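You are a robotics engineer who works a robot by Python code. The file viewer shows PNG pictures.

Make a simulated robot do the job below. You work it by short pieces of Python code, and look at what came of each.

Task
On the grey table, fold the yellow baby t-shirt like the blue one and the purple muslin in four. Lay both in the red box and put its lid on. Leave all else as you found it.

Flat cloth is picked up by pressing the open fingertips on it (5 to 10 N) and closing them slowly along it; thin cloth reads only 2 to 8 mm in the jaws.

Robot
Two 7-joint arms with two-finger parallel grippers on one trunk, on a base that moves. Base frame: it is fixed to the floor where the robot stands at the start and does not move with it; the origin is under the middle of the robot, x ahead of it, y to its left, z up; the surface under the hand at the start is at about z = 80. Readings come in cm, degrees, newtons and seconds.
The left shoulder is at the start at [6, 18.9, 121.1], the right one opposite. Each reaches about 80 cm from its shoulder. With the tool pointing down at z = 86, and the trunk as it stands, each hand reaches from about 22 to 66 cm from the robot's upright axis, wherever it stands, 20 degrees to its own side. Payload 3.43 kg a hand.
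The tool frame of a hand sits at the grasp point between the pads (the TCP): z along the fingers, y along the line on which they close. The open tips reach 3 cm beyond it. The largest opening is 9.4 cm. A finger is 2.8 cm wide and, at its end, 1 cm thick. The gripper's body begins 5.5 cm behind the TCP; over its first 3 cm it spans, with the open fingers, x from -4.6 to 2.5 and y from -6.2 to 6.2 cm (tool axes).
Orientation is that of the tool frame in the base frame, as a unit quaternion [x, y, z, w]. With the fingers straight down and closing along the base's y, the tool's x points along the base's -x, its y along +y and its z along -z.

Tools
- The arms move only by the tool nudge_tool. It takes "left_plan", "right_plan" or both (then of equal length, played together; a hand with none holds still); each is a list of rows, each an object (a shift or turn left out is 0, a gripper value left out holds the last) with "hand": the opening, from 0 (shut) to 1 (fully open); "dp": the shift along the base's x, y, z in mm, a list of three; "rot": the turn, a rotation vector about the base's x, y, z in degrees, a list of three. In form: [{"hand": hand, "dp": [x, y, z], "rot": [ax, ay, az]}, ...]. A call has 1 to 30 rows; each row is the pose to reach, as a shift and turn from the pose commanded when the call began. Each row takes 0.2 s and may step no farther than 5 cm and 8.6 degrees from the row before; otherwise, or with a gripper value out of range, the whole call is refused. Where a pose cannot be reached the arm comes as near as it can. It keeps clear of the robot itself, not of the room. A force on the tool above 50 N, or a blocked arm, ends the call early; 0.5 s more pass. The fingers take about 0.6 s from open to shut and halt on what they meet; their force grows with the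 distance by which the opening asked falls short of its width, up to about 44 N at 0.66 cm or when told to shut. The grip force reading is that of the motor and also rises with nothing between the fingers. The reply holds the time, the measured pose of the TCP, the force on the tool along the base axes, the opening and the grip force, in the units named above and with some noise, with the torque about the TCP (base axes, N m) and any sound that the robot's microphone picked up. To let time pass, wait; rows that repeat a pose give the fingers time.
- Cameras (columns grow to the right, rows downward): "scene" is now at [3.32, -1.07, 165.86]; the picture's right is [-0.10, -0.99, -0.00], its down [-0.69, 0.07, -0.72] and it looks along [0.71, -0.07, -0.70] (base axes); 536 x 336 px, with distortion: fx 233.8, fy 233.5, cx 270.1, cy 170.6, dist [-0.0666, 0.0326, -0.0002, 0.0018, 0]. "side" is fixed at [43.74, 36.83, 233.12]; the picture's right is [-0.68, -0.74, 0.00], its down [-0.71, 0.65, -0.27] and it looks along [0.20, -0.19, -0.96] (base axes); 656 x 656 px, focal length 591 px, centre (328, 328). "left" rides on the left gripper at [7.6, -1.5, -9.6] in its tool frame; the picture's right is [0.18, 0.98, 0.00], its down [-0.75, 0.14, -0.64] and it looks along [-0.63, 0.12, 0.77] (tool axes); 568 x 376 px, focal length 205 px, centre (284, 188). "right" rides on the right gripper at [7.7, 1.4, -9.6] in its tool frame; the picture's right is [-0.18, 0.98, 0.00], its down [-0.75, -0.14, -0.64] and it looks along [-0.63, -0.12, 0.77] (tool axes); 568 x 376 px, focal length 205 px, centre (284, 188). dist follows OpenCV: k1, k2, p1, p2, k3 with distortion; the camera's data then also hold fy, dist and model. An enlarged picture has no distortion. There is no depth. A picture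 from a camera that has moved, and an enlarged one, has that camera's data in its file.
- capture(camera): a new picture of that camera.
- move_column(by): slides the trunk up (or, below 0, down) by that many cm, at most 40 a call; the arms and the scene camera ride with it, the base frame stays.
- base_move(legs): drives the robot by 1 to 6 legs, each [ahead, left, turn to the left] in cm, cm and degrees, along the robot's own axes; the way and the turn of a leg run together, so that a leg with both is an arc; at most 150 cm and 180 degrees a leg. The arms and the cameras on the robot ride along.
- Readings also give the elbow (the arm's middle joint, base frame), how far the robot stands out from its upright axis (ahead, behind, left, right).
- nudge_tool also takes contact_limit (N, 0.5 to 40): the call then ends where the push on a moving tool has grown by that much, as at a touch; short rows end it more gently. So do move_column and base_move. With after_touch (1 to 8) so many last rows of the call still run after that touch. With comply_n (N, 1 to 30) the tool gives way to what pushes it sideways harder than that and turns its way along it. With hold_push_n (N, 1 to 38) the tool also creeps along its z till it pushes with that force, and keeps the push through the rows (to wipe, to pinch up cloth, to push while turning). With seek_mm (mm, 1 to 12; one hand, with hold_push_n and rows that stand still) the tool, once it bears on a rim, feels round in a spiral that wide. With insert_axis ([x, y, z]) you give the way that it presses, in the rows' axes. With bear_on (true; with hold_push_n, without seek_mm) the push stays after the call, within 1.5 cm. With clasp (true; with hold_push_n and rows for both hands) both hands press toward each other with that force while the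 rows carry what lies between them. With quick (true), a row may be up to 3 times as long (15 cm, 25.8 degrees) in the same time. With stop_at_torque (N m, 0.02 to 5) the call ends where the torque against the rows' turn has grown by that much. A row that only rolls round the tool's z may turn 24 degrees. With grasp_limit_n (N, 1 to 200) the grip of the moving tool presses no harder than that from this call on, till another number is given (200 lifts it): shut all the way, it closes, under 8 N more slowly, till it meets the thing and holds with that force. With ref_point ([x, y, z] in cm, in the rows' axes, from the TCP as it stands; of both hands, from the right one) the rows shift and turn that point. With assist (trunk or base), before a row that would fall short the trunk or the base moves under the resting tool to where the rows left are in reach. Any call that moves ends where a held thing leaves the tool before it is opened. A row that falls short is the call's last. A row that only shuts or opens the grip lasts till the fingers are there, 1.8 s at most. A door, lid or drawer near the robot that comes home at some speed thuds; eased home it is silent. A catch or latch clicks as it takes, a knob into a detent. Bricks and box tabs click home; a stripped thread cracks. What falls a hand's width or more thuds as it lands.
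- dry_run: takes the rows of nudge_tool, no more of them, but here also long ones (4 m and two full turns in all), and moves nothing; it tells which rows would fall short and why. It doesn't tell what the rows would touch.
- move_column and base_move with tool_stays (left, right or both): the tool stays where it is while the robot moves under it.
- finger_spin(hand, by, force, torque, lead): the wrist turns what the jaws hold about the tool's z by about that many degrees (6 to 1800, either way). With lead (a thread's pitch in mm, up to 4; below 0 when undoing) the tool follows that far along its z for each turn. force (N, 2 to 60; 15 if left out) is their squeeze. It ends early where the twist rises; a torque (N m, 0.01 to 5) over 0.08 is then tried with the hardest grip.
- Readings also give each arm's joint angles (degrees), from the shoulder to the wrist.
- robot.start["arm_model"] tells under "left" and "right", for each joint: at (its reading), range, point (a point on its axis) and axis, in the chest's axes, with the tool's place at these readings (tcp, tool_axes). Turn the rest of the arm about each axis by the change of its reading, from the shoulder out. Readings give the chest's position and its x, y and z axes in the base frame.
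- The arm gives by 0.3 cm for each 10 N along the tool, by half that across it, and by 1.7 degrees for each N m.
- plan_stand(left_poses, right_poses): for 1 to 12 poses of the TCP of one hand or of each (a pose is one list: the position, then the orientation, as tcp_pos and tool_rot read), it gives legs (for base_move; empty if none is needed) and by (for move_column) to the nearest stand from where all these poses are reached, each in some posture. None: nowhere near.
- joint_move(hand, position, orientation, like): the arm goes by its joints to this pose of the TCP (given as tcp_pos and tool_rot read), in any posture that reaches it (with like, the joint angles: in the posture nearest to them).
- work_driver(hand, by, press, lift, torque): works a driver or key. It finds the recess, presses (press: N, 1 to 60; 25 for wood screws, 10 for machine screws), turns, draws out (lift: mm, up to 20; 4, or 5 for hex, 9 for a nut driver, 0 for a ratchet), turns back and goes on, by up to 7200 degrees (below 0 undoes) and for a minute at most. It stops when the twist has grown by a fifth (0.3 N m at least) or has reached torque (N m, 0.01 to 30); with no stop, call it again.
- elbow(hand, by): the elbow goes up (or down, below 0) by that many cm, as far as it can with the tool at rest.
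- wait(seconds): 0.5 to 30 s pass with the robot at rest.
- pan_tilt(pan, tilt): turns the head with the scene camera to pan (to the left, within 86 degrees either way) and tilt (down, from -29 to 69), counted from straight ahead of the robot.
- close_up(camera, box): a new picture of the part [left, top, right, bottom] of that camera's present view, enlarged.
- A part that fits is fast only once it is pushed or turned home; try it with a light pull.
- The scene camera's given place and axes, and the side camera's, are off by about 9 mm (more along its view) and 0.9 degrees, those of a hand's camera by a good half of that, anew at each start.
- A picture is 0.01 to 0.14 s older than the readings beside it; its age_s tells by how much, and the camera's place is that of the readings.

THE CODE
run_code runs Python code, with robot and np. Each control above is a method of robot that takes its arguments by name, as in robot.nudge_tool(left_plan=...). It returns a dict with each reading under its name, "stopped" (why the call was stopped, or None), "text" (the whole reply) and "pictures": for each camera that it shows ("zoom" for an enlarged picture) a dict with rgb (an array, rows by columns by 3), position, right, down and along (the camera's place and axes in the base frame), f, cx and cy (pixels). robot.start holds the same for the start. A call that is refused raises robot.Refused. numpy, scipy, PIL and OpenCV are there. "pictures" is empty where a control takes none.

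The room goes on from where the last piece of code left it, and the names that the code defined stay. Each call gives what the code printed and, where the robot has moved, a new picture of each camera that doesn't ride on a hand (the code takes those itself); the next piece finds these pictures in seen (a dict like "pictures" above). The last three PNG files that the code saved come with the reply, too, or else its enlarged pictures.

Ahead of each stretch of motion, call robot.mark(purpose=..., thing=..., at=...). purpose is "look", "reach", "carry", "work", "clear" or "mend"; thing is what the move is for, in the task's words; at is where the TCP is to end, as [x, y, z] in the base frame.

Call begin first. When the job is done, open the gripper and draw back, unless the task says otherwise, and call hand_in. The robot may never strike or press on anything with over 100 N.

Request:
begin()

```text
The code runs in /workdir/runs/start0.
time_s: 0.0
left_tcp_pos: [46.19, 18.01, 103.44]
left_tool_rot: [-0.004, 1.0, 0.001, -0.001]
left_force: [0.0, 0.0, 0.0]
left_moment: [0.0, 0.0, 0.0]
left_grip_width: 9.41
left_grasp_force: 0.1
left_joint angles: [-1.2, 28.6, 16.4, 98.8, -0.1, 36.3, 1.8]
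left_elbow: [27.32, 18.42, 143.8]
right_tcp_pos: [32.41, -43.31, 102.76]
right_tool_rot: [-0.001, 1.0, -0.001, 0.001]
right_force: [0.0, 0.0, 0.0]
right_moment: [0.0, 0.0, 0.0]
right_grip_width: 9.41
right_grasp_force: 0.0
right_joint angles: [42.9, 19.0, 26.1, 104.0, 0.0, 30.6, -43.0]
right_elbow: [19.78, -31.68, 144.8]
trunk travel left (down, up): [-78.3, 20.7]
robot x, y, heading: [0.05, 0.3, 0.0]
stands out: [51.0, 23.0, 26.0, 50.0]
chest position: [0.18, -0.08, 121.06]
chest axes: [[1.0, 0.0, -0.0015], [0.0, 1.0, 0.0007], [0.0015, -0.0007, 1.0]]
head pan, tilt: [-6.0, 44.2]
at 0 s; pictures: scene, side
```

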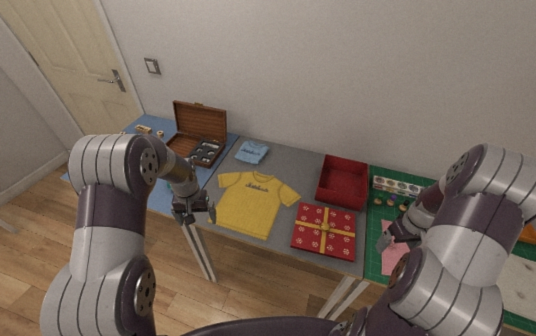

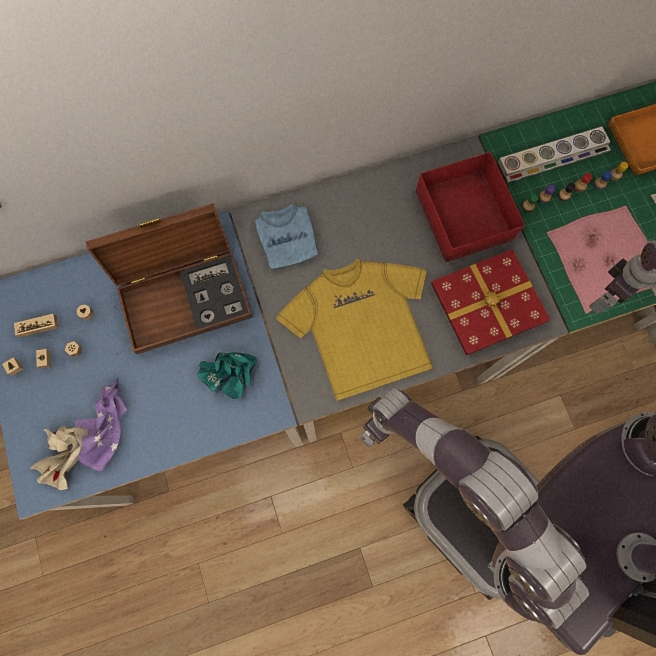

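```python
from PIL import Image
import json
print(robot.start.keys())
for k,v in robot.start['pictures'].items():
    print(k,{a:b for a,b in v.items() if a!='rgb'})
def save(p,name,scale=1):
    im=Image.fromarray(np.asarray(p['rgb']).astype(np.uint8))
    if scale!=1: im=im.resize((int(im.width*scale),int(im.height*scale)),Image.LANCZOS)
    im.save(name)
Z={}
for n,b in dict(pur=[10,360,150,500],blue=[235,185,335,285],yel=[265,240,445,420]).items():
    r=robot.close_up(camera='side',box=b); Z[n]=r['pictures']['zoom']; save(Z[n],n+'.png')
    print(r['text']); print(Z[n]['rgb'].shape)
print(robot.start['arm_model'])
```

```text
dict_keys(['stopped', 'text', 'time_s', 'left_tcp_pos', 'left_tool_rot', 'left_force', 'left_moment', 'left_grip_width', 'left_grasp_force', 'left_joint angles', 'left_elbow', 'right_tcp_pos', 'right_tool_rot', 'right_force', 'right_moment', 'right_grip_width', 'right_grasp_force', 'right_joint angles', 'right_elbow', 'trunk travel left (down, up)', 'robot x, y, heading', 'stands out', 'chest position', 'chest axes', 'head pan, tilt', 'pictures', 'arm_model'])
scene {'position': array([  3.32,  -1.07, 165.86]), 'right': array([-1.037e-01, -9.946e-01, -6.000e-04]), 'down': array([-0.6943,  0.0728, -0.716 ]), 'along': array([ 0.7122, -0.0738, -0.6981]), 'f': 233.8, 'cx': 270.1, 'cy': 170.6, 'fy': 233.5, 'dist': array([-0.0666,  0.0326, -0.0002,  0.0018,  0.    ]), 'model': 'radial', 'age_s': 0.042}
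right {'position': array([ 24.76, -41.95, 112.49]), 'right': array([ 0.1818,  0.9834, -0.0016]), 'down': array([ 0.7519, -0.1379,  0.6447]), 'along': array([ 0.6337, -0.1185, -0.7644]), 'f': 204.9, 'cx': 284.0, 'cy': 188.0, 'age_s': 0.027}
left {'position': array([ 38.58,  16.46, 113.11]), 'right': array([-0.1938,  0.981 ,  0.002 ]), 'down': array([0.7528, 0.1474, 0.6416]), 'along': array([ 0.6291,  0.1258, -0.7671]), 'f': 204.9, 'cx': 284.0, 'cy': 188.0, 'age_s': 0.034}
side {'position': array([ 43.74,  36.83, 233.12]), 'right': array([-0.6751, -0.7377,  0.    ]), 'down': array([-0.7093,  0.6492, -0.2747]), 'along': array([ 0.2027, -0.1855, -0.9615]), 'f': 591.4, 'cx': 328.0, 'cy': 328.0, 'age_s': 0.029}
4.69 times; it has an f, cx and cy of its own
(656, 656, 3)
6.56 times; it has an f, cx and cy of its own
(656, 656, 3)
3.64 times; it has an f, cx and cy of its own
(656, 656, 3)
{'left': {'at': [-1.19, 28.56, 16.43, 98.76, -0.13, 36.3, 1.84], 'range': [[-129.0, 129.0], [-18.0, 155.0], [-26.0, 95.0], [2.0, 147.0], [-164.0, 164.0], [-115.0, 55.0], [-172.0, 172.0]], 'point': [[5.83, 18.97, -9.97], [5.82, 18.97, 0.03], [13.39, 18.83, 13.99], [27.05, 18.55, 22.79], [34.97, 18.38, 17.87], [45.86, 18.15, 3.05], [45.87, 18.15, -3.95]], 'axis': [[-0.0015, 0.0007, 1.0], [0.0207, 0.9998, -0.0007], [0.0207, 0.9998, -0.0007], [0.0207, 0.9998, -0.0007], [-0.5924, 0.0128, 0.8056], [0.0226, 0.9997, 0.0007], [-0.0006, -0.0007, 1.0]], 'slides': [False, False, False, False, False, False, False], 'tcp': [45.87, 18.16, -17.45], 'tool_axes': [[-1.0, -0.0095, -0.0006], [-0.0095, 1.0, 0.0007], [0.0006, 0.0007, -1.0]]}, 'right': {'at': [42.88, 19.04, 26.09, 104.05, 0.03, 30.57, -43.02], 'range': [[-129.0, 129.0], [-18.0, 155.0], [-26.0, 95.0], [2.0, 147.0], [-164.0, 164.0], [-115.0, 55.0], [-172.0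, 172.0]], 'point': [[5.83, -18.8, -9.94], [5.82, -18.79, 0.06], [9.59, -22.31, 15.08], [19.62, -31.62, 23.84], [25.06, -36.67, 18.2], [31.98, -43.09, 2.42], [32.02, -43.12, -4.58]], 'axis': [[0.0015, -0.0007, -1.0], [0.6805, 0.7327, 0.0005], [0.6805, 0.7327, 0.0005], [0.6805, 0.7327, 0.0005], [0.3766, -0.3492, -0.858], [0.6808, 0.7325, 0.0007], [0.0048, -0.0035, -1.0]], 'slides': [False, False, False, False, False, False, False], 'tcp': [32.08, -43.17, -18.08], 'tool_axes': [[-1.0, -0.0019, -0.0048], [-0.0019, 1.0, -0.0035], [0.0048, -0.0035, -1.0]]}}
at 0 s; pictures: pur.png, blue.png, yel.png
```

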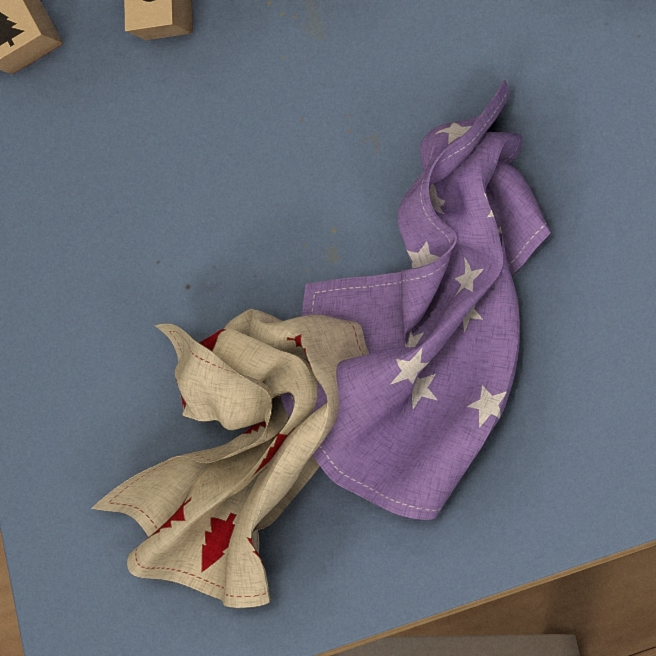

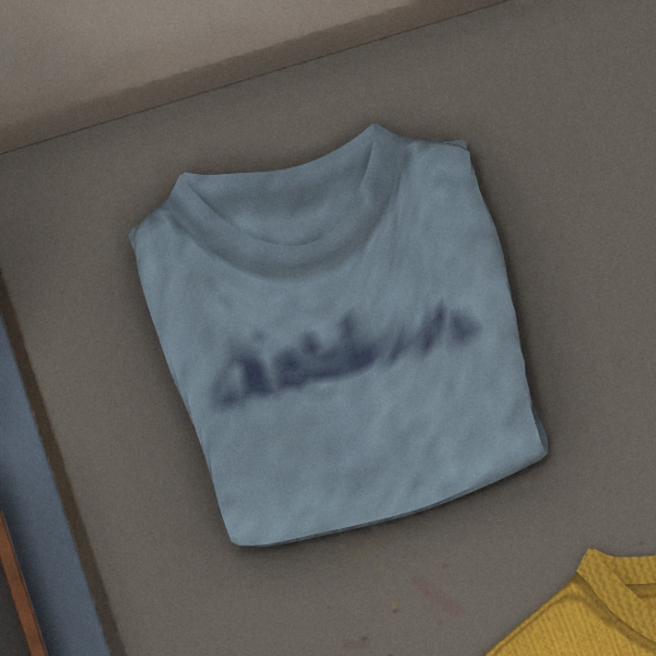

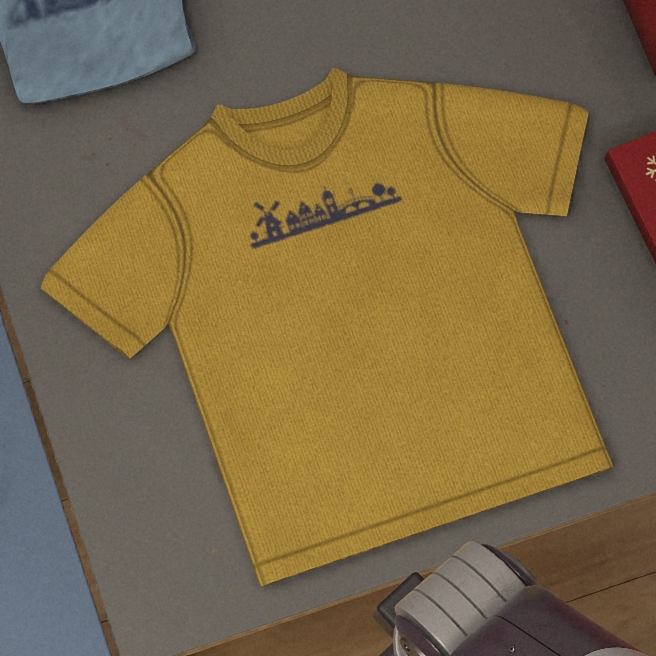

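```python
import cv2
from scipy.spatial.transform import Rotation as Rot
def ray(p,u,v):
    if 'dist' in p and p.get('dist') is not None and np.any(np.asarray(p['dist'])!=0):
        K=np.array([[p['f'],0,p['cx']],[0,p.get('fy',p['f']),p['cy']],[0,0,1]])
        x,y=cv2.undistortPoints(np.array([[[u,v]]],float),K,np.asarray(p['dist'],float))[0,0]
    else:
        x=(u-p['cx'])/p['f']; y=(v-p['cy'])/p.get('fy',p['f'])
    d=np.asarray(p['along'])+x*np.asarray(p['right'])+y*np.asarray(p['down'])
    return np.asarray(p['position'],float),d/np.linalg.norm(d)
def hit(p,u,v,z=80.):
    o,d=ray(p,u,v); return o+d*(z-o[2])/d[2]
def proj(p,P):
    P=np.asarray(P,float); q=P-np.asarray(p['position'])
    a=q@np.asarray(p['along']); x=q@np.asarray(p['right'])/a; y=q@np.asarray(p['down'])/a
    if 'dist' in p and p.get('dist') is not None:
        k1,k2,p1,p2,k3=p['dist']; r2=x*x+y*y; g=1+k1*r2+k2*r2**2+k3*r2**3
        x,y=x*g+2*p1*x*y+p2*(r2+2*x*x), y*g+p1*(r2+2*y*y)+2*p2*x*y
    u=p['cx']+p['f']*x; v=p['cy']+p.get('fy',p['f'])*y
    u=np.where(a>0,u,-1e4); v=np.where(a>0,v,-1e4)
    return np.stack([u,v],-1)
def tri(obs):
    A=np.zeros((3,3)); b=np.zeros(3)
    for p,u,v in obs:
        o,d=ray(p,u,v); M=np.eye(3)-np.outer(d,d); A+=M; b+=M@o
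    X=np.linalg.solve(A,b)
    res=[np.linalg.norm(np.cross(X-ray(p,u,v)[0],ray(p,u,v)[1])) for p,u,v in obs]
    return X,np.round(res,2)
def ortho(p,xr,yr,z=80.,s=10,grid=5,name=None):
    # up = +x, left = +y
    xs=np.arange(xr[1],xr[0],-1/s); ys=np.arange(yr[1],yr[0],-1/s)
    X,Y=np.meshgrid(xs,ys,indexing='ij')
    uv=proj(p,np.stack([X,Y,np.full_like(X,z)],-1)).astype(np.float32)
    im=cv2.remap(np.asarray(p['rgb']).astype(np.uint8),uv[...,0],uv[...,1],cv2.INTER_CUBIC)
    im=np.ascontiguousarray(im)
    if grid:
        ov=im.copy()
        for x in np.arange(np.ceil(xr[0]/grid)*grid,xr[1],grid):
            r=int(round((xr[1]-x)*s)); cv2.line(ov,(0,r),(im.shape[1],r),(255,255,255),1)
        for y in np.arange(np.ceil(yr[0]/grid)*grid,yr[1],grid):
            c=int(round((yr[1]-y)*s)); cv2.line(ov,(c,0),(c,im.shape[0]),(255,255,255),1)
        im=cv2.addWeighted(im,0.8,ov,0.2,0)
        for x in np.arange(np.ceil(xr[0]/grid)*grid,xr[1],grid):
            r=int(round((xr[1]-x)*s)); cv2.putText(im,'%g'%x,(2,r-2),0,0.4,(255,255,0),1)
        for y in np.arange(np.ceil(yr[0]/grid)*grid,yr[1],grid):
            c=int(round((yr[1]-y)*s)); cv2.putText(im,'%g'%y,(c+2,12),0,0.4,(0,255,255),1)
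    if name: Image.fromarray(im).save(name)
    return im
S0=robot.start['pictures']
r=robot.close_up(camera='side',box=[220,110,590,480]); Z['grey']=r['pictures']['zoom']
ortho(Z['grey'],(35,110),(-55,40),s=10,name='o_grey.png')
ortho(S0['side'],(20,140),(-80,110),s=6,grid=10,name='o_all.png')
r=robot.close_up(camera='scene',box=[195,125,385,285]); Z['sgrey']=r['pictures']['zoom']; save(Z['sgrey'],'sg.png')
print(Z['sgrey']['rgb'].shape)
```

```text
(332, 536, 3)
at 0 s; pictures: o_grey.png, o_all.png, sg.png
```

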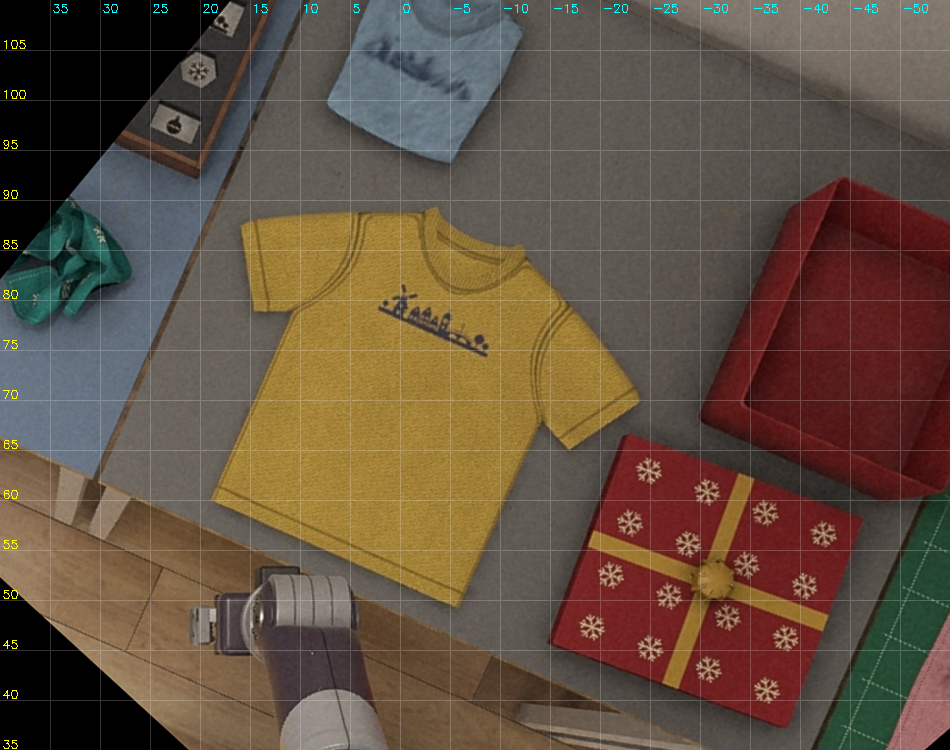

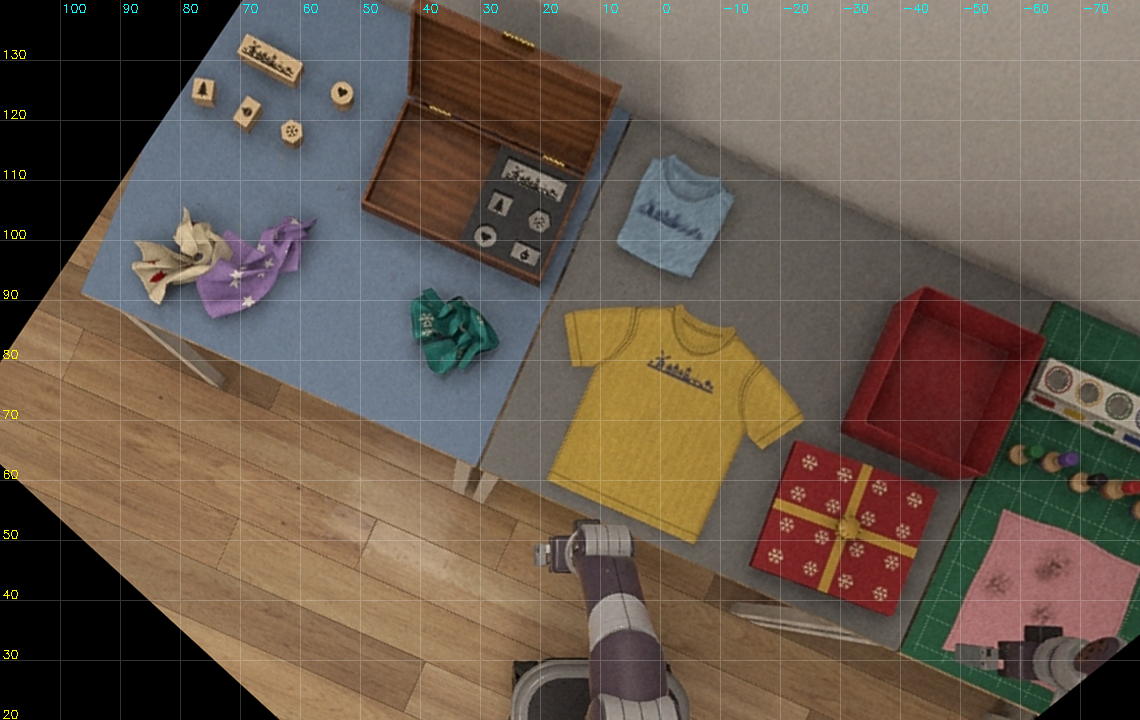

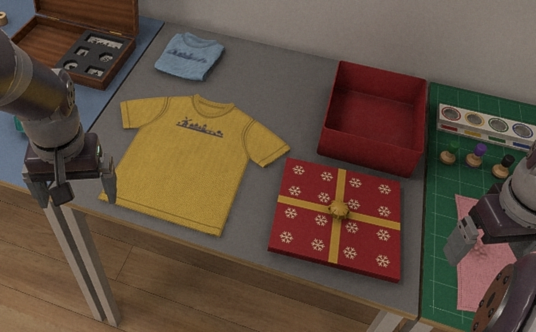

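```python
L0=robot.capture(camera='left')['pictures']['left']; save(L0,'l0.png',2)
r=robot.close_up(camera='scene',box=[225,132,280,170]); Z['sblue']=r['pictures']['zoom']; save(Z['sblue'],'sb.png',2)
r=robot.close_up(camera='scene',box=[282,150,378,270]); Z['sbox']=r['pictures']['zoom']; save(Z['sbox'],'sbox.png',2)
```

```text
at 0 s; pictures: l0.png, sb.png, sbox.png
```

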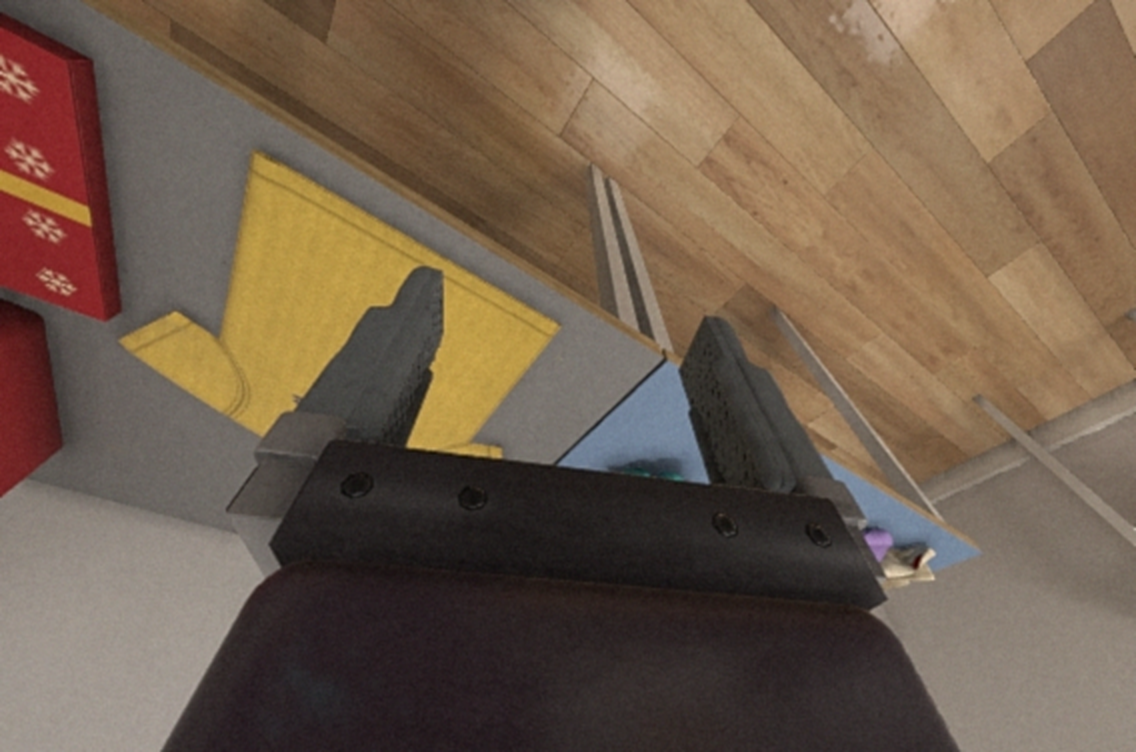

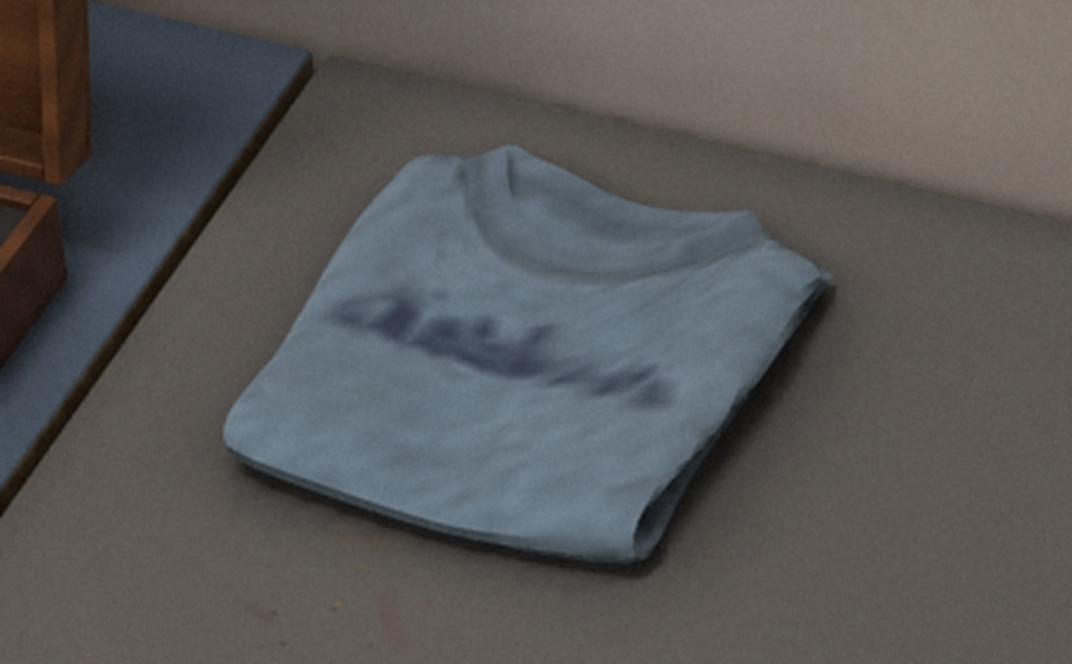

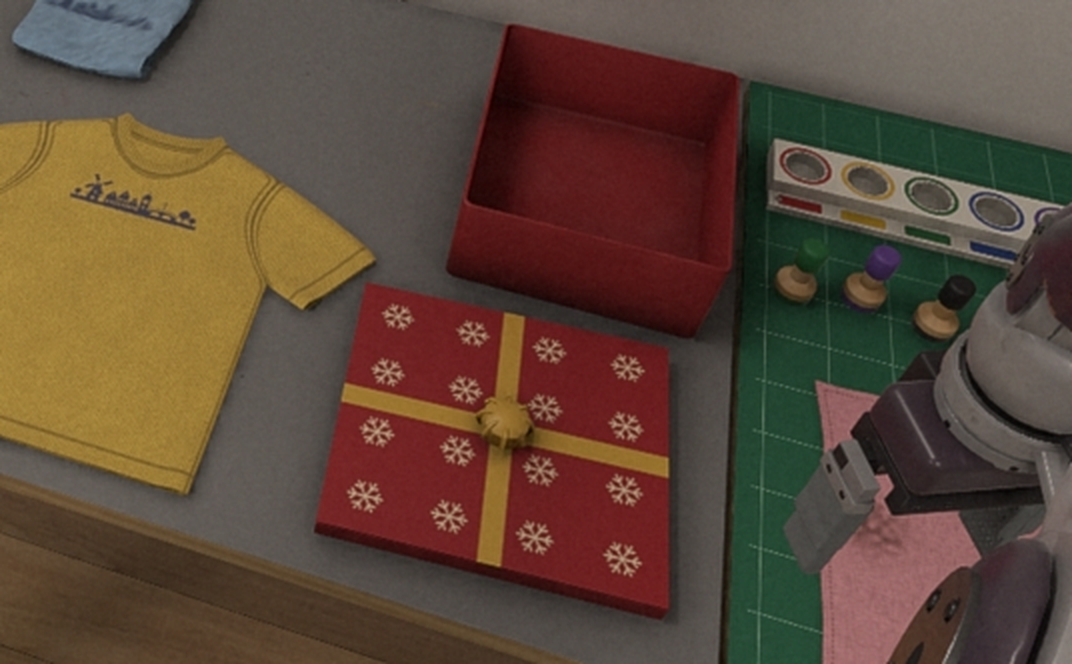

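```python
Y=Z['yel']; SB=Z['sbox']; SG=Z['sgrey']
pts={'hemR':[(Y,613,466),(SB,189/2,494/2),(L0,254/2,151/2)],
'hemL':[(Y,262,586),(L0,561/2,326/2),(SG,98,198)],
'slRt':[(Y,588,108),(SB,376/2,261/2),(L0,119/2,341/2)],
'slRb':[(Y,567,216),(SB,305/2,309/2),(L0,176/2,311/2)],
'pitR':[(Y,516,213),(SB,266/2,287/2),(L0,220/2,339/2)],
'slLb':[(Y,131,358),(SG,123,128),(L0,501/2,446/2)],
'neckL':[(Y,217,104),(SB,125/2,114/2)],
'neckR':[(Y,338,68),(SB,222/2,138/2)],
}
for k,o in pts.items():
    X,res=tri(o); print(k,X.round(1),res,[hit(p,u,v,80.2)[:2].round(1).tolist() for p,u,v in o])
r=robot.close_up(camera='side',box=[405,140,565,365]); Z['box']=r['pictures']['zoom']; save(Z['box'],'zbox.png',1.5)
r=robot.close_up(camera='side',box=[430,245,555,365]); Z['lid']=r['pictures']['zoom']; save(Z['lid'],'zlid.png',1.5)
```

```text
hemR [49.4 -4.7 81.1] [0.82 0.66 0.88] [[49.2, -5.8], [50.7, -4.7], [49.3, -4.3]]
hemL [59.5 19.5 82.5] [0.37 1.17 0.93] [[59.9, 18.9], [59.6, 20.0], [62.2, 20.2]]
slRt [ 70.4 -23.3  79.9] [0.95 0.7  0.68] [[70.0, -24.1], [70.9, -22.9], [69.6, -21.9]]
slRb [ 65.4 -16.   80.4] [0.82 0.81 0.81] [[64.9, -16.8], [66.5, -16.0], [64.8, -15.1]]
pitR [ 68.1 -13.2  80.3] [0.95 0.79 0.87] [[67.7, -14.2], [69.1, -13.0], [67.5, -12.2]]
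slLb [78.7 15.4 81.4] [0.69 1.38 1.4 ] [[78.8, 14.6], [81.6, 16.0], [78.1, 16.0]]
neckL [88.2 -2.5 83.4] [0.2 0.2] [[89.3, -3.5], [91.4, -2.4]]
neckR [ 84.3 -11.1  83.3] [0.2 0.2] [[85.2, -12.3], [87.2, -11.3]]
at 0 s; pictures: zbox.png, zlid.png
```

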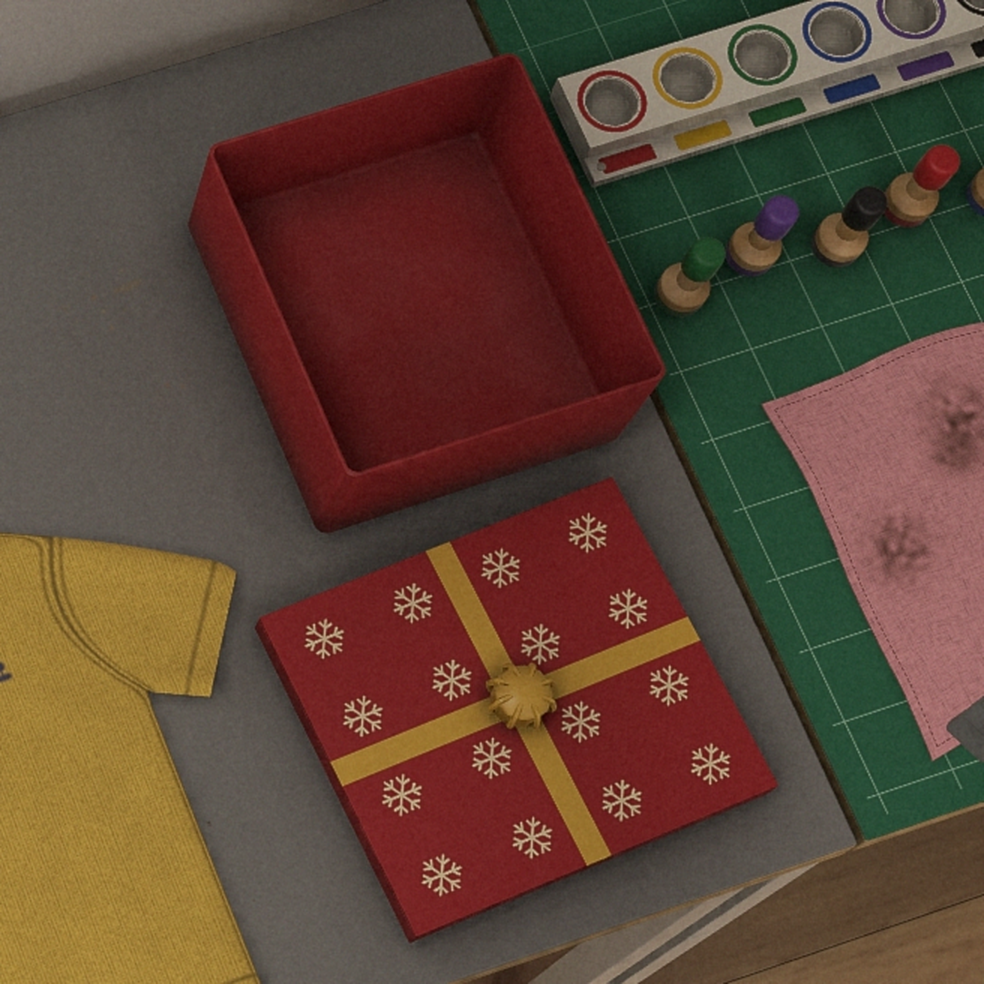

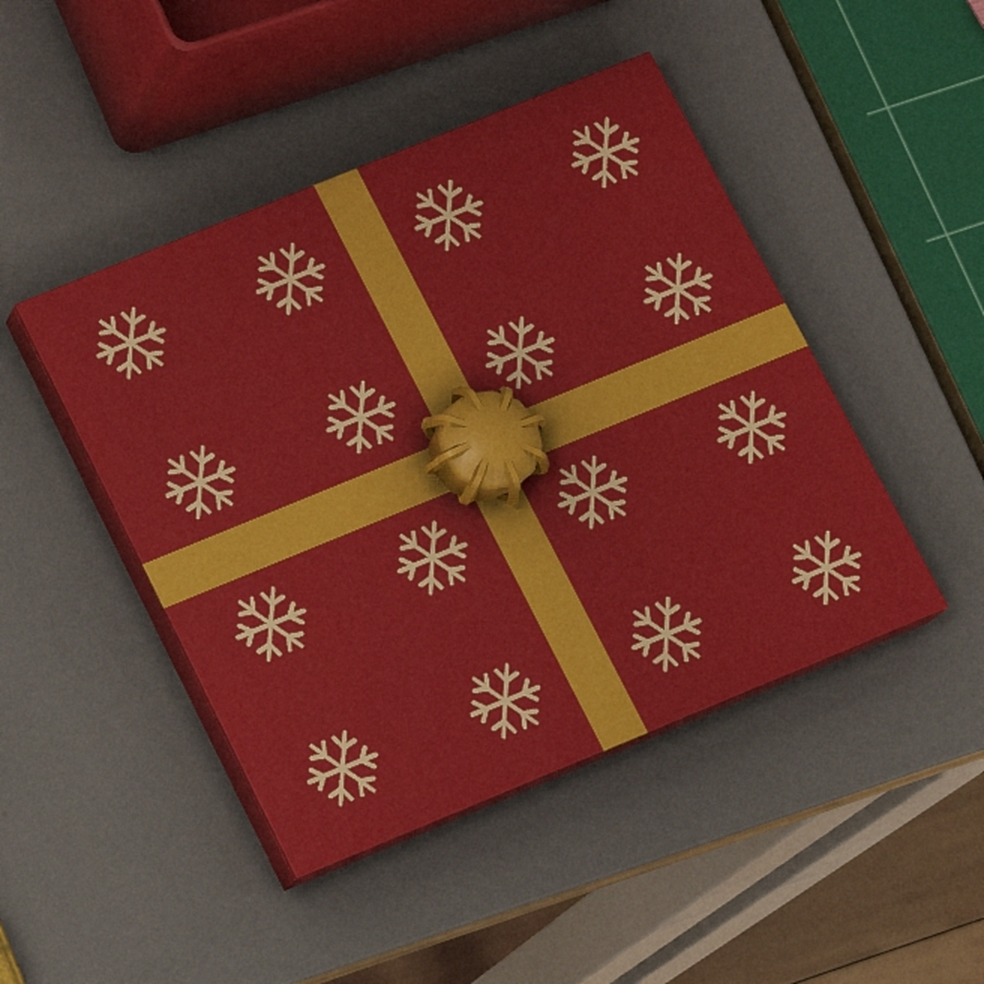

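```python
r=robot.close_up(camera='scene',box=[262,180,312,212]); save(r['pictures']['zoom'],'a.png',2)
r=robot.close_up(camera='left',box=[50,60,170,200]); save(r['pictures']['zoom'],'b.png',2)
r=robot.close_up(camera='side',box=[380,380,656,656]); save(r['pictures']['zoom'],'c.png',1.5); Z['rob']=r['pictures']['zoom']
```

```text
at 0 s; pictures: a.png, b.png, c.png
```

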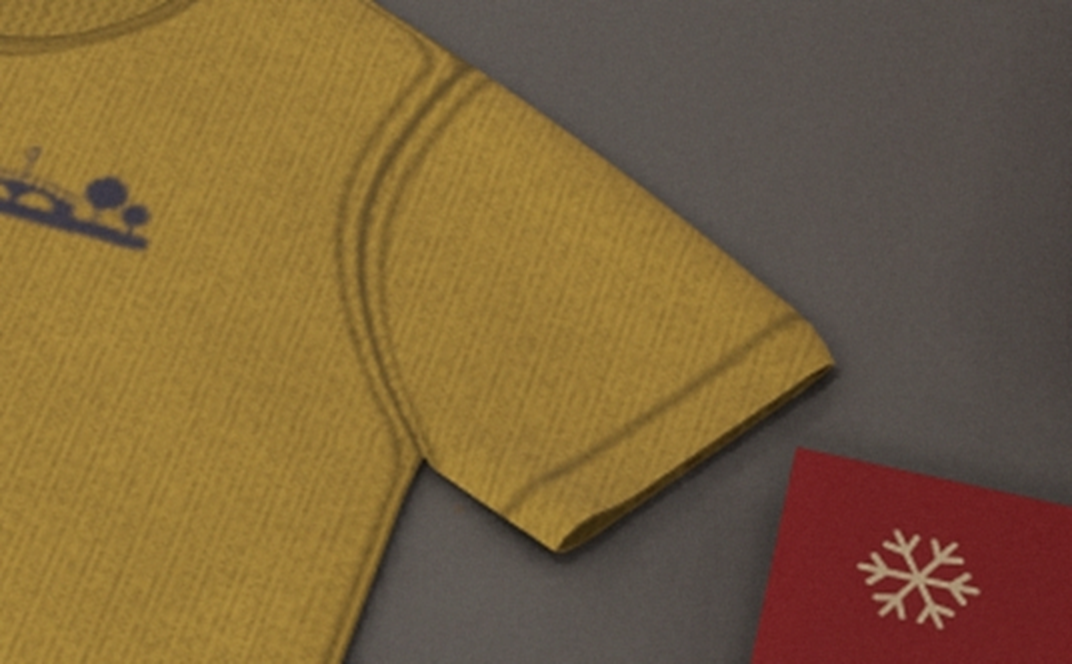

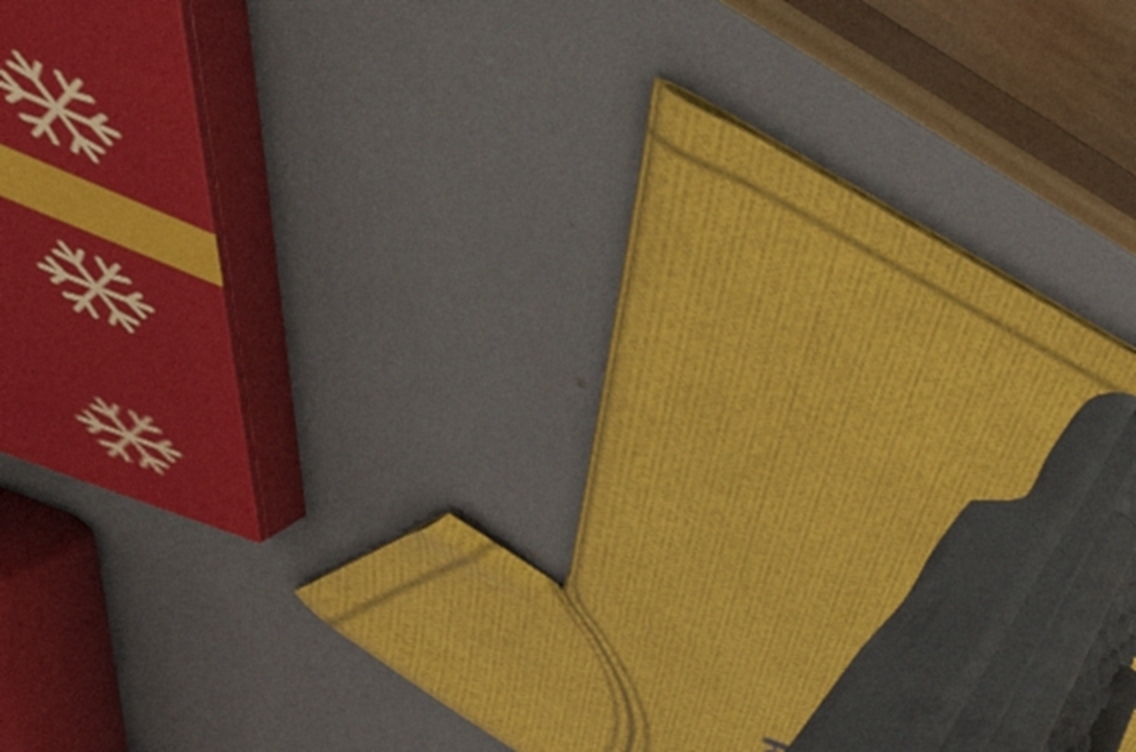

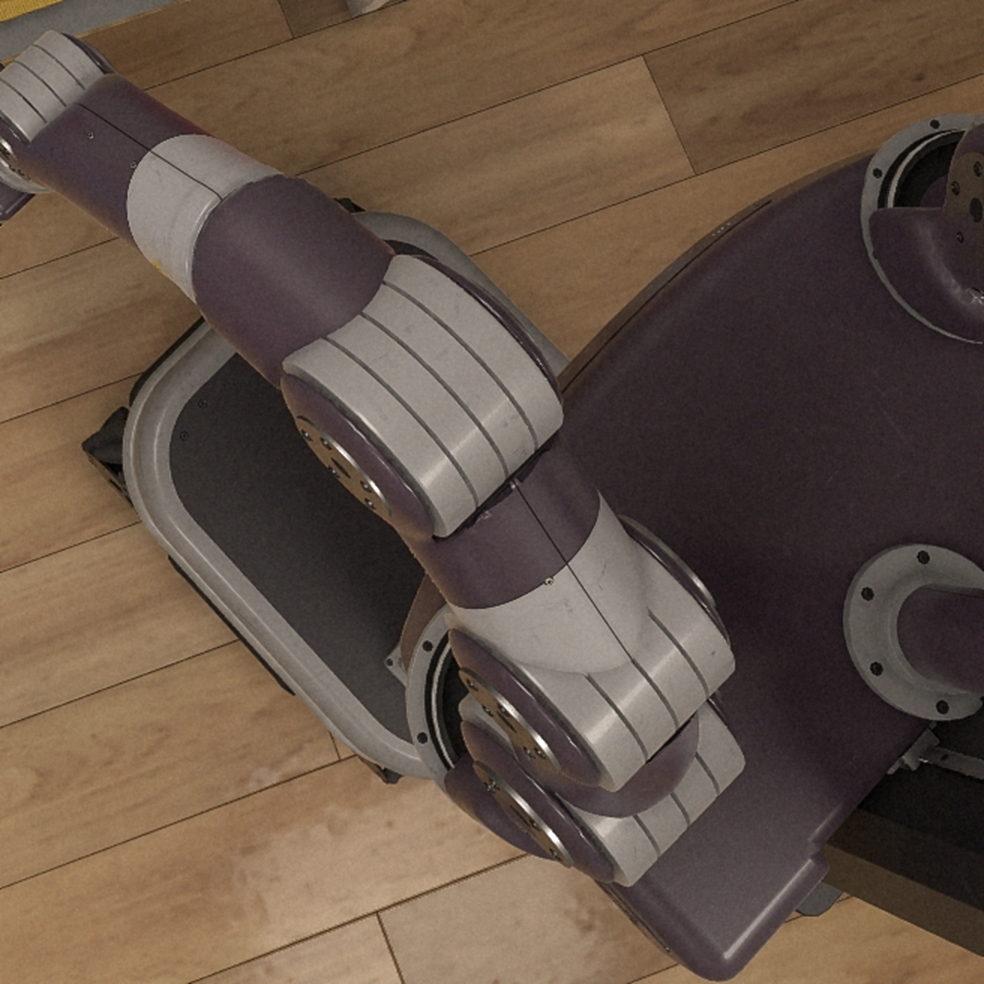

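```python
sd=S0['side']
a=hit(sd,21,518); b=hit(Z['box'],858/1.5,845/1.5); c=hit(Y,108,655)
print(a,b,c, np.degrees(np.arctan2(*(a-b)[:2])))
TH=np.radians(-23.5); O=np.array([61.7,30.3,0]); RT=Rot.from_euler('z',TH).as_matrix()
def B(p): # table -> base
    p=np.asarray(p,float); return p@RT.T+O
def T(p): return (np.asarray(p,float)-O)@RT
def camT(p):
    q=dict(p); q['position']=T(p['position'])
    for k in('right','down','along'): q[k]=np.asarray(p[k])@RT
    return q
def ht(p,u,v,z=80.): return T(hit(p,u,v,z))
print('foot',ht(sd,480,380,0),ht(sd,133,503,0))
BX=Z['box']
obs={'rimFL':[(BX,213/1.5,146/1.5),(SB,509/2,24/2)],'rimFR':[(BX,514/1.5,54/1.5),(SB,740/2,73/2)],'rimNR':[(BX,667/1.5,372/1.5),(SB,731/2,270/2)],'rimNL':[(BX,350/1.5,477/1.5),(SB,465/2,202/2)],
'botNL':[(BX,320/1.5,532/1.5),(SB,447/2,272/2)],'botNR':[(BX,620/1.5,436/1.5),(SB,696/2,337/2)],
'lidFL':[(BX,262/1.5,617/1.5),(SB,367/2,283/2)],'lidFR':[(BX,612/1.5,477/1.5),(SB,668/2,349/2)],'lidNR':[(BX,778/1.5,786/1.5),(SB,669/2,610/2)],'lidNL':[(BX,417/1.5,935/1.5),(SB,315/2,523/2)]}
for k,o in obs.items():
    X,res=tri(o); print(k,T(X).round(1),res)
for k,(u,v) in dict(hemR=(613,466),hemL=(262,586),slRt=(588,108),slRb=(567,216),pitR=(516,213),shR=(438,84),neckR=(338,68),neckL=(217,104),shL=(146,175),slLt=(39,287),slLb=(131,358),pitL=(172,326)).items():
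    print(k,ht(Y,u,v,80.3).round(1))
for k,(u,v) in dict(a=(130,235),b=(186,172),c=(374,124),d=(468,143),e=(549,452),f=(235,545),g=(400,520)).items():
    print('blue',k,ht(Z['blue'],u,v,81.5).round(1))
ortho(camT(sd),(-30,70),(-90,85),s=7,grid=10,name='o_all.png')
print(T([0.05,0.3,0]))
```

```text
[91.18500463 96.05248454 80.        ] [ 31.29995834 -39.41604574  80.        ] [63.68186573 30.2445888  80.        ] 23.848243576155056
foot [  3.7215871  -73.27959873   0.        ] [2.81626493e+00 6.92500984e+01 2.84217094e-14]
rimFL [ 52.1 -52.   90.9] [0.35 0.35]
rimFR [ 52.4 -72.5  90.2] [0.36 0.36]
rimNR [ 29.1 -72.3  90.3] [0.58 0.58]
rimNL [ 28.8 -51.6  91.2] [0.25 0.25]
botNL [ 28.8 -51.5  82.4] [0.37 0.37]
botNR [ 28.8 -71.9  81.8] [0.56 0.56]
lidFL [ 24.2 -45.4  84.2] [0.34 0.34]
lidFR [ 26.  -69.6  83.2] [0.64 0.64]
lidNR [  4.  -70.6  83.8] [0.65 0.65]
lidNL [  2.5 -46.5  84.4] [0.43 0.43]
hemR [  2.9 -38.   80.3]
hemL [  2.9 -11.2  80.3]
slRt [ 29.3 -46.5  80.3]
slRb [ 21.7 -41.9  80.3]
pitR [ 23.2 -38.4  80.3]
shR [ 34.8 -36.5  80.3]
neckR [ 38.5 -29.7  80.3]
neckL [ 38.7 -20.   80.3]
shL [ 35.  -13.1  80.3]
slLt [29.3 -2.9 80.3]
slLb [21.9 -7.6 80.3]
pitL [ 23.2 -11.2  80.3]
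blue a [58.2 -6.  81.5]
blue b [60.3 -9.1 81.5]
blue c [ 59.8 -17.5  81.5]
blue d [ 57.7 -21.1  81.5]
blue e [ 42.9 -19.7  81.5]
blue f [43.2 -6.  81.5]
blue g [ 42.  -12.8  81.5]
[-44.57428152 -52.09468233   0.        ]
at 0 s; pictures: o_all.png
```

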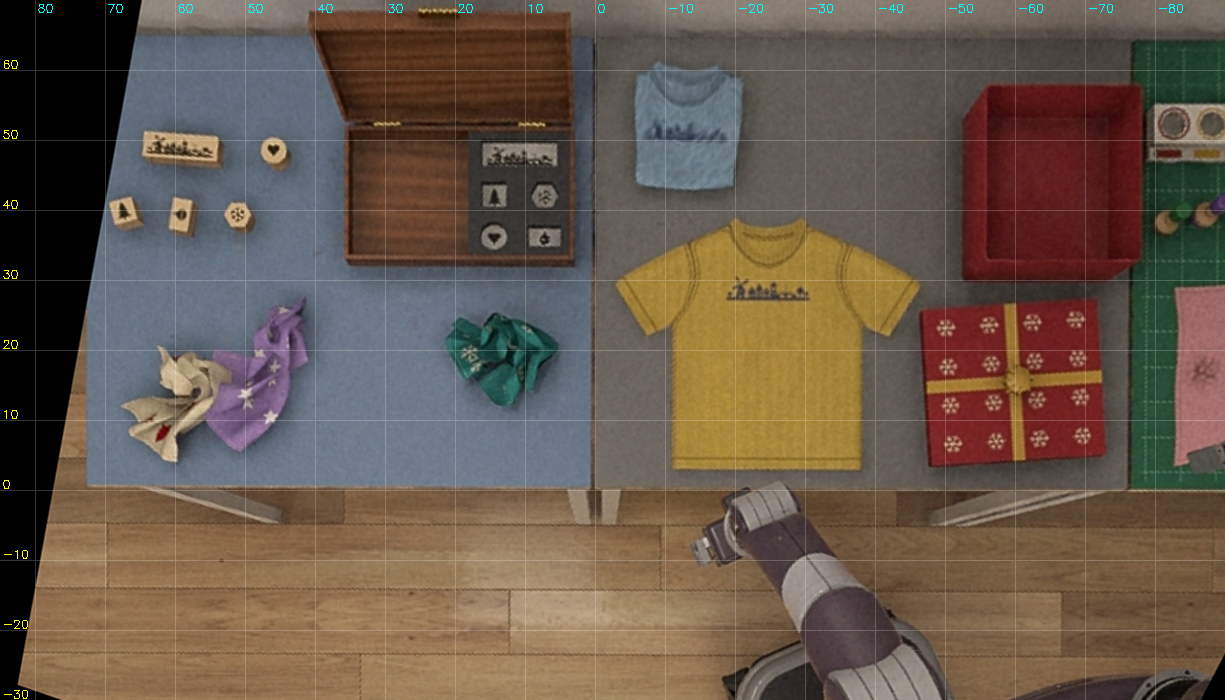

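```python
from scipy.optimize import least_squares
AM=robot.start['arm_model']
def fk(h,q):
    m=AM[h]; R=np.eye(3); t=np.zeros(3); pts=[]
    for i in range(7):
        p=np.array(m['point'][i]); ax=np.array(m['axis'][i]); ax=ax/np.linalg.norm(ax)
        pts.append(R@p+t)
        Ri=Rot.from_rotvec(ax*np.radians(q[i]-m['at'][i])).as_matrix()
        t=R@(p-Ri@p)+t; R=R@Ri
    pts.append(R@np.array(m['tcp'])+t)
    return np.array(pts),R@np.array(m['tool_axes']).T
R0=np.diag([-1.,1,-1])
def ori(psi=0,lean=(0,0)):
    # table frame; lean = wrist displaced toward (U,V) by these angles (deg)
    return Rot.from_rotvec(np.radians([-lean[1],lean[0],0])).as_matrix()@Rot.from_euler('z',psi,degrees=True).as_matrix()@R0
def pose7(p,R): return list(B(p))+list(Rot.from_matrix(RT@R).as_quat())
def ik(h,p,R,stand,q0=None,zc=121.06):
    Rs=Rot.from_euler('z',stand[2],degrees=True).as_matrix(); o=np.array([stand[0],stand[1],zc])
    pc=Rs.T@(np.array(p)-o); Rc=Rs.T@R
    q0=np.array(AM[h]['at'] if q0 is None else q0,float); rg=np.array(AM[h]['range'])
    def f(q):
        P,Rq=fk(h,q); return np.r_[P[-1]-pc,30*Rot.from_matrix(Rq@Rc.T).as_rotvec(),0.002*(q-q0)]
    s=least_squares(f,np.clip(q0,rg[:,0]+1,rg[:,1]-1),bounds=(rg[:,0],rg[:,1]))
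    P,_=fk(h,s.x); return s.x,np.linalg.norm(s.fun[:6]),P@Rs.T+o
def armdist(P,Q):
    def dens(P): return np.concatenate([np.linspace(P[i],P[i+1],8) for i in range(1,7)])
    a,b=dens(P),dens(Q); return np.linalg.norm(a[:,None]-b[None],axis=-1).min()
print('base corner',hit(sd,404,505,8),hit(sd,430,485,28),hit(sd,490,440,28))
seq=[((34.8,-31.9,83),(4.6,-31.9,83),(0,0)),((34.8,-42,114),(4.6,-43,114),(0,0)),((34.8,-30,101),(4.6,-33,101),(0,20)),((34.5,-13,84),(4.6,-16,84),(0,35)),((29,-42,83),(5,-36,83),(0,0)),((29,-14,85),(5,-23,85),(0,30))]
for stand,zc in [((-22,-35,0),121),((-22,-35,0),133),((-22,-35,-10),133),((-24,-35,0),128)]:
    print(stand,zc); ql=qr=None
    for pl,pr,ln in seq:
        ql,el,PL=ik('left',pl,ori(0,ln),stand,ql,zc); qr,er,PR=ik('right',pr,ori(0,ln),stand,qr,zc)
        print(ql.round(),round(el,1),qr.round(),round(er,1),round(armdist(PL,PR),1))
r=robot.plan_stand(left_poses=[pose7(s[0],ori(0,s[2])) for s in seq],right_poses=[pose7(s[1],ori(0,s[2])) for s in seq]); print(r['text'])
```

```text
base corner [22.95979443 18.28016569  8.        ] [23.50709321  8.99186181 28.        ] [ 20.15109477 -16.72649415  28.        ]
(-22, -35, 0) 121
[-17.  84.   3.  49.  -0.  45.  17.] 0.0 [-47.  42.  44.  94.  45.   0.   2.] 0.0 9.0
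[-27.  52. -12.  76.   0.  55.  27.] 5.9 [-27. -13.  22. 128.   0.  44.  27.] 0.0 15.7
[ -8.  61.  -7.  77.  26.  49. -10.] 0.0 [-53.  21.  30. 104. -17.  43.  68.] 0.0 10.7
[ 16.  92. -12.  63.  42.  55. -45.] 1.2 [-67.  85. -12.  78. -15.  55.  78.] 5.1 6.5
[-30.  89. -13.  65.   0.  40.  30.] 0.0 [-40.  62.   8. 122.  -0. -12.  40.] 0.0 3.1
[ 15.  78.  -4.  80.  44.  44. -52.] 0.0 [-63.  78.  -6.  83. -17.  53.  76.] 0.0 9.4
(-22, -35, 0) 133
[-17. 119. -12.  20.  -0.  52.  17.] 1.4 [-47.  70.  36.  79.  -1.  -5.  47.] 0.0 7.8
[-27.  68. -12.  66.   0.  55.  27.] 2.3 [-27.   9.  24. 134.   0.  13.  27.] 0.0 16.3
[ -8.  75.  -4.  69.  31.  41. -16.] 0.0 [-53.  42.  30.  98. -26.  28.  78.] 0.0 9.5
[ 16. 114. -12.  38.  41.  55. -43.] 2.8 [-67. 105. -12.  58. -15.  55.  78.] 5.7 9.7
[-30. 120. -12.  20.   0.  53.  30.] 0.4 [-40.  83.  12. 101.  -0. -15.  40.] 0.0 3.5
[ 15.  89.  28.  28.  39.  51. -44.] 0.0 [-63. 100.  -6.  60. -16.  54.  76.] 0.0 13.7
(-22, -35, -10) 133
[ -7. 104.  -1.  37.  -0.  39.  17.] 0.0 [-53.  72.  33.  75.  43.   0.   0.] 0.0 9.8
[-17.  65. -12.  72.  -0.  55.  27.] 0.4 [-35.  13.  23. 127.   0.  17.  25.] 0.0 16.8
[  3.  68.   1.  79.  36.  35. -24.] 0.0 [-60.  46.  26.  94. -25.  32.  73.] 0.0 10.3
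[ 28. 112. -12.  43.  41.  55. -47.] 1.3 [-74. 105. -12.  55. -17.  55.  75.] 6.9 11.0
[-20. 105. -11.  52.  -0.  33.  30.] 0.0 [-47.  83.   9.  96.  -1.  -9.  38.] 0.0 5.1
[ 28.  93.   5.  61.  46.  41. -59.] 0.0 [-70. 104. -12.  59. -18.  55.  73.] 1.1 14.6
(-24, -35, 0) 128
[-17. 112. -12.  24.  -0.  55.  17.] 1.0 [-44.  56.  45.  79.  44.   0.   0.] 0.0 8.8
[-26.  63. -12.  68.   0.  55.  26.] 4.6 [-25.  -3.  29. 126.   0.  28.  25.] 0.0 16.2
[ -7.  73.  -7.  66.  27.  48. -11.] 0.0 [-51.  32.  34.  96. -22.  36.  70.] 0.0 10.4
[ 15. 105. -12.  45.  41.  55. -42.] 2.9 [-65.  97. -12.  65. -16.  55.  77.] 5.6 8.3
[-29. 111. -15.  31.   0.  53.  29.] 0.0 [-38.  74.   9. 108.  -0. -12.  38.] 0.0 3.9
[ 15.  89.   4.  55.  41.  48. -46.] 0.0 [-61.  92.  -6.  68. -17.  54.  74.] 0.0 11.9
legs: None
by: None
at 0 s; pictures: scene, side
```

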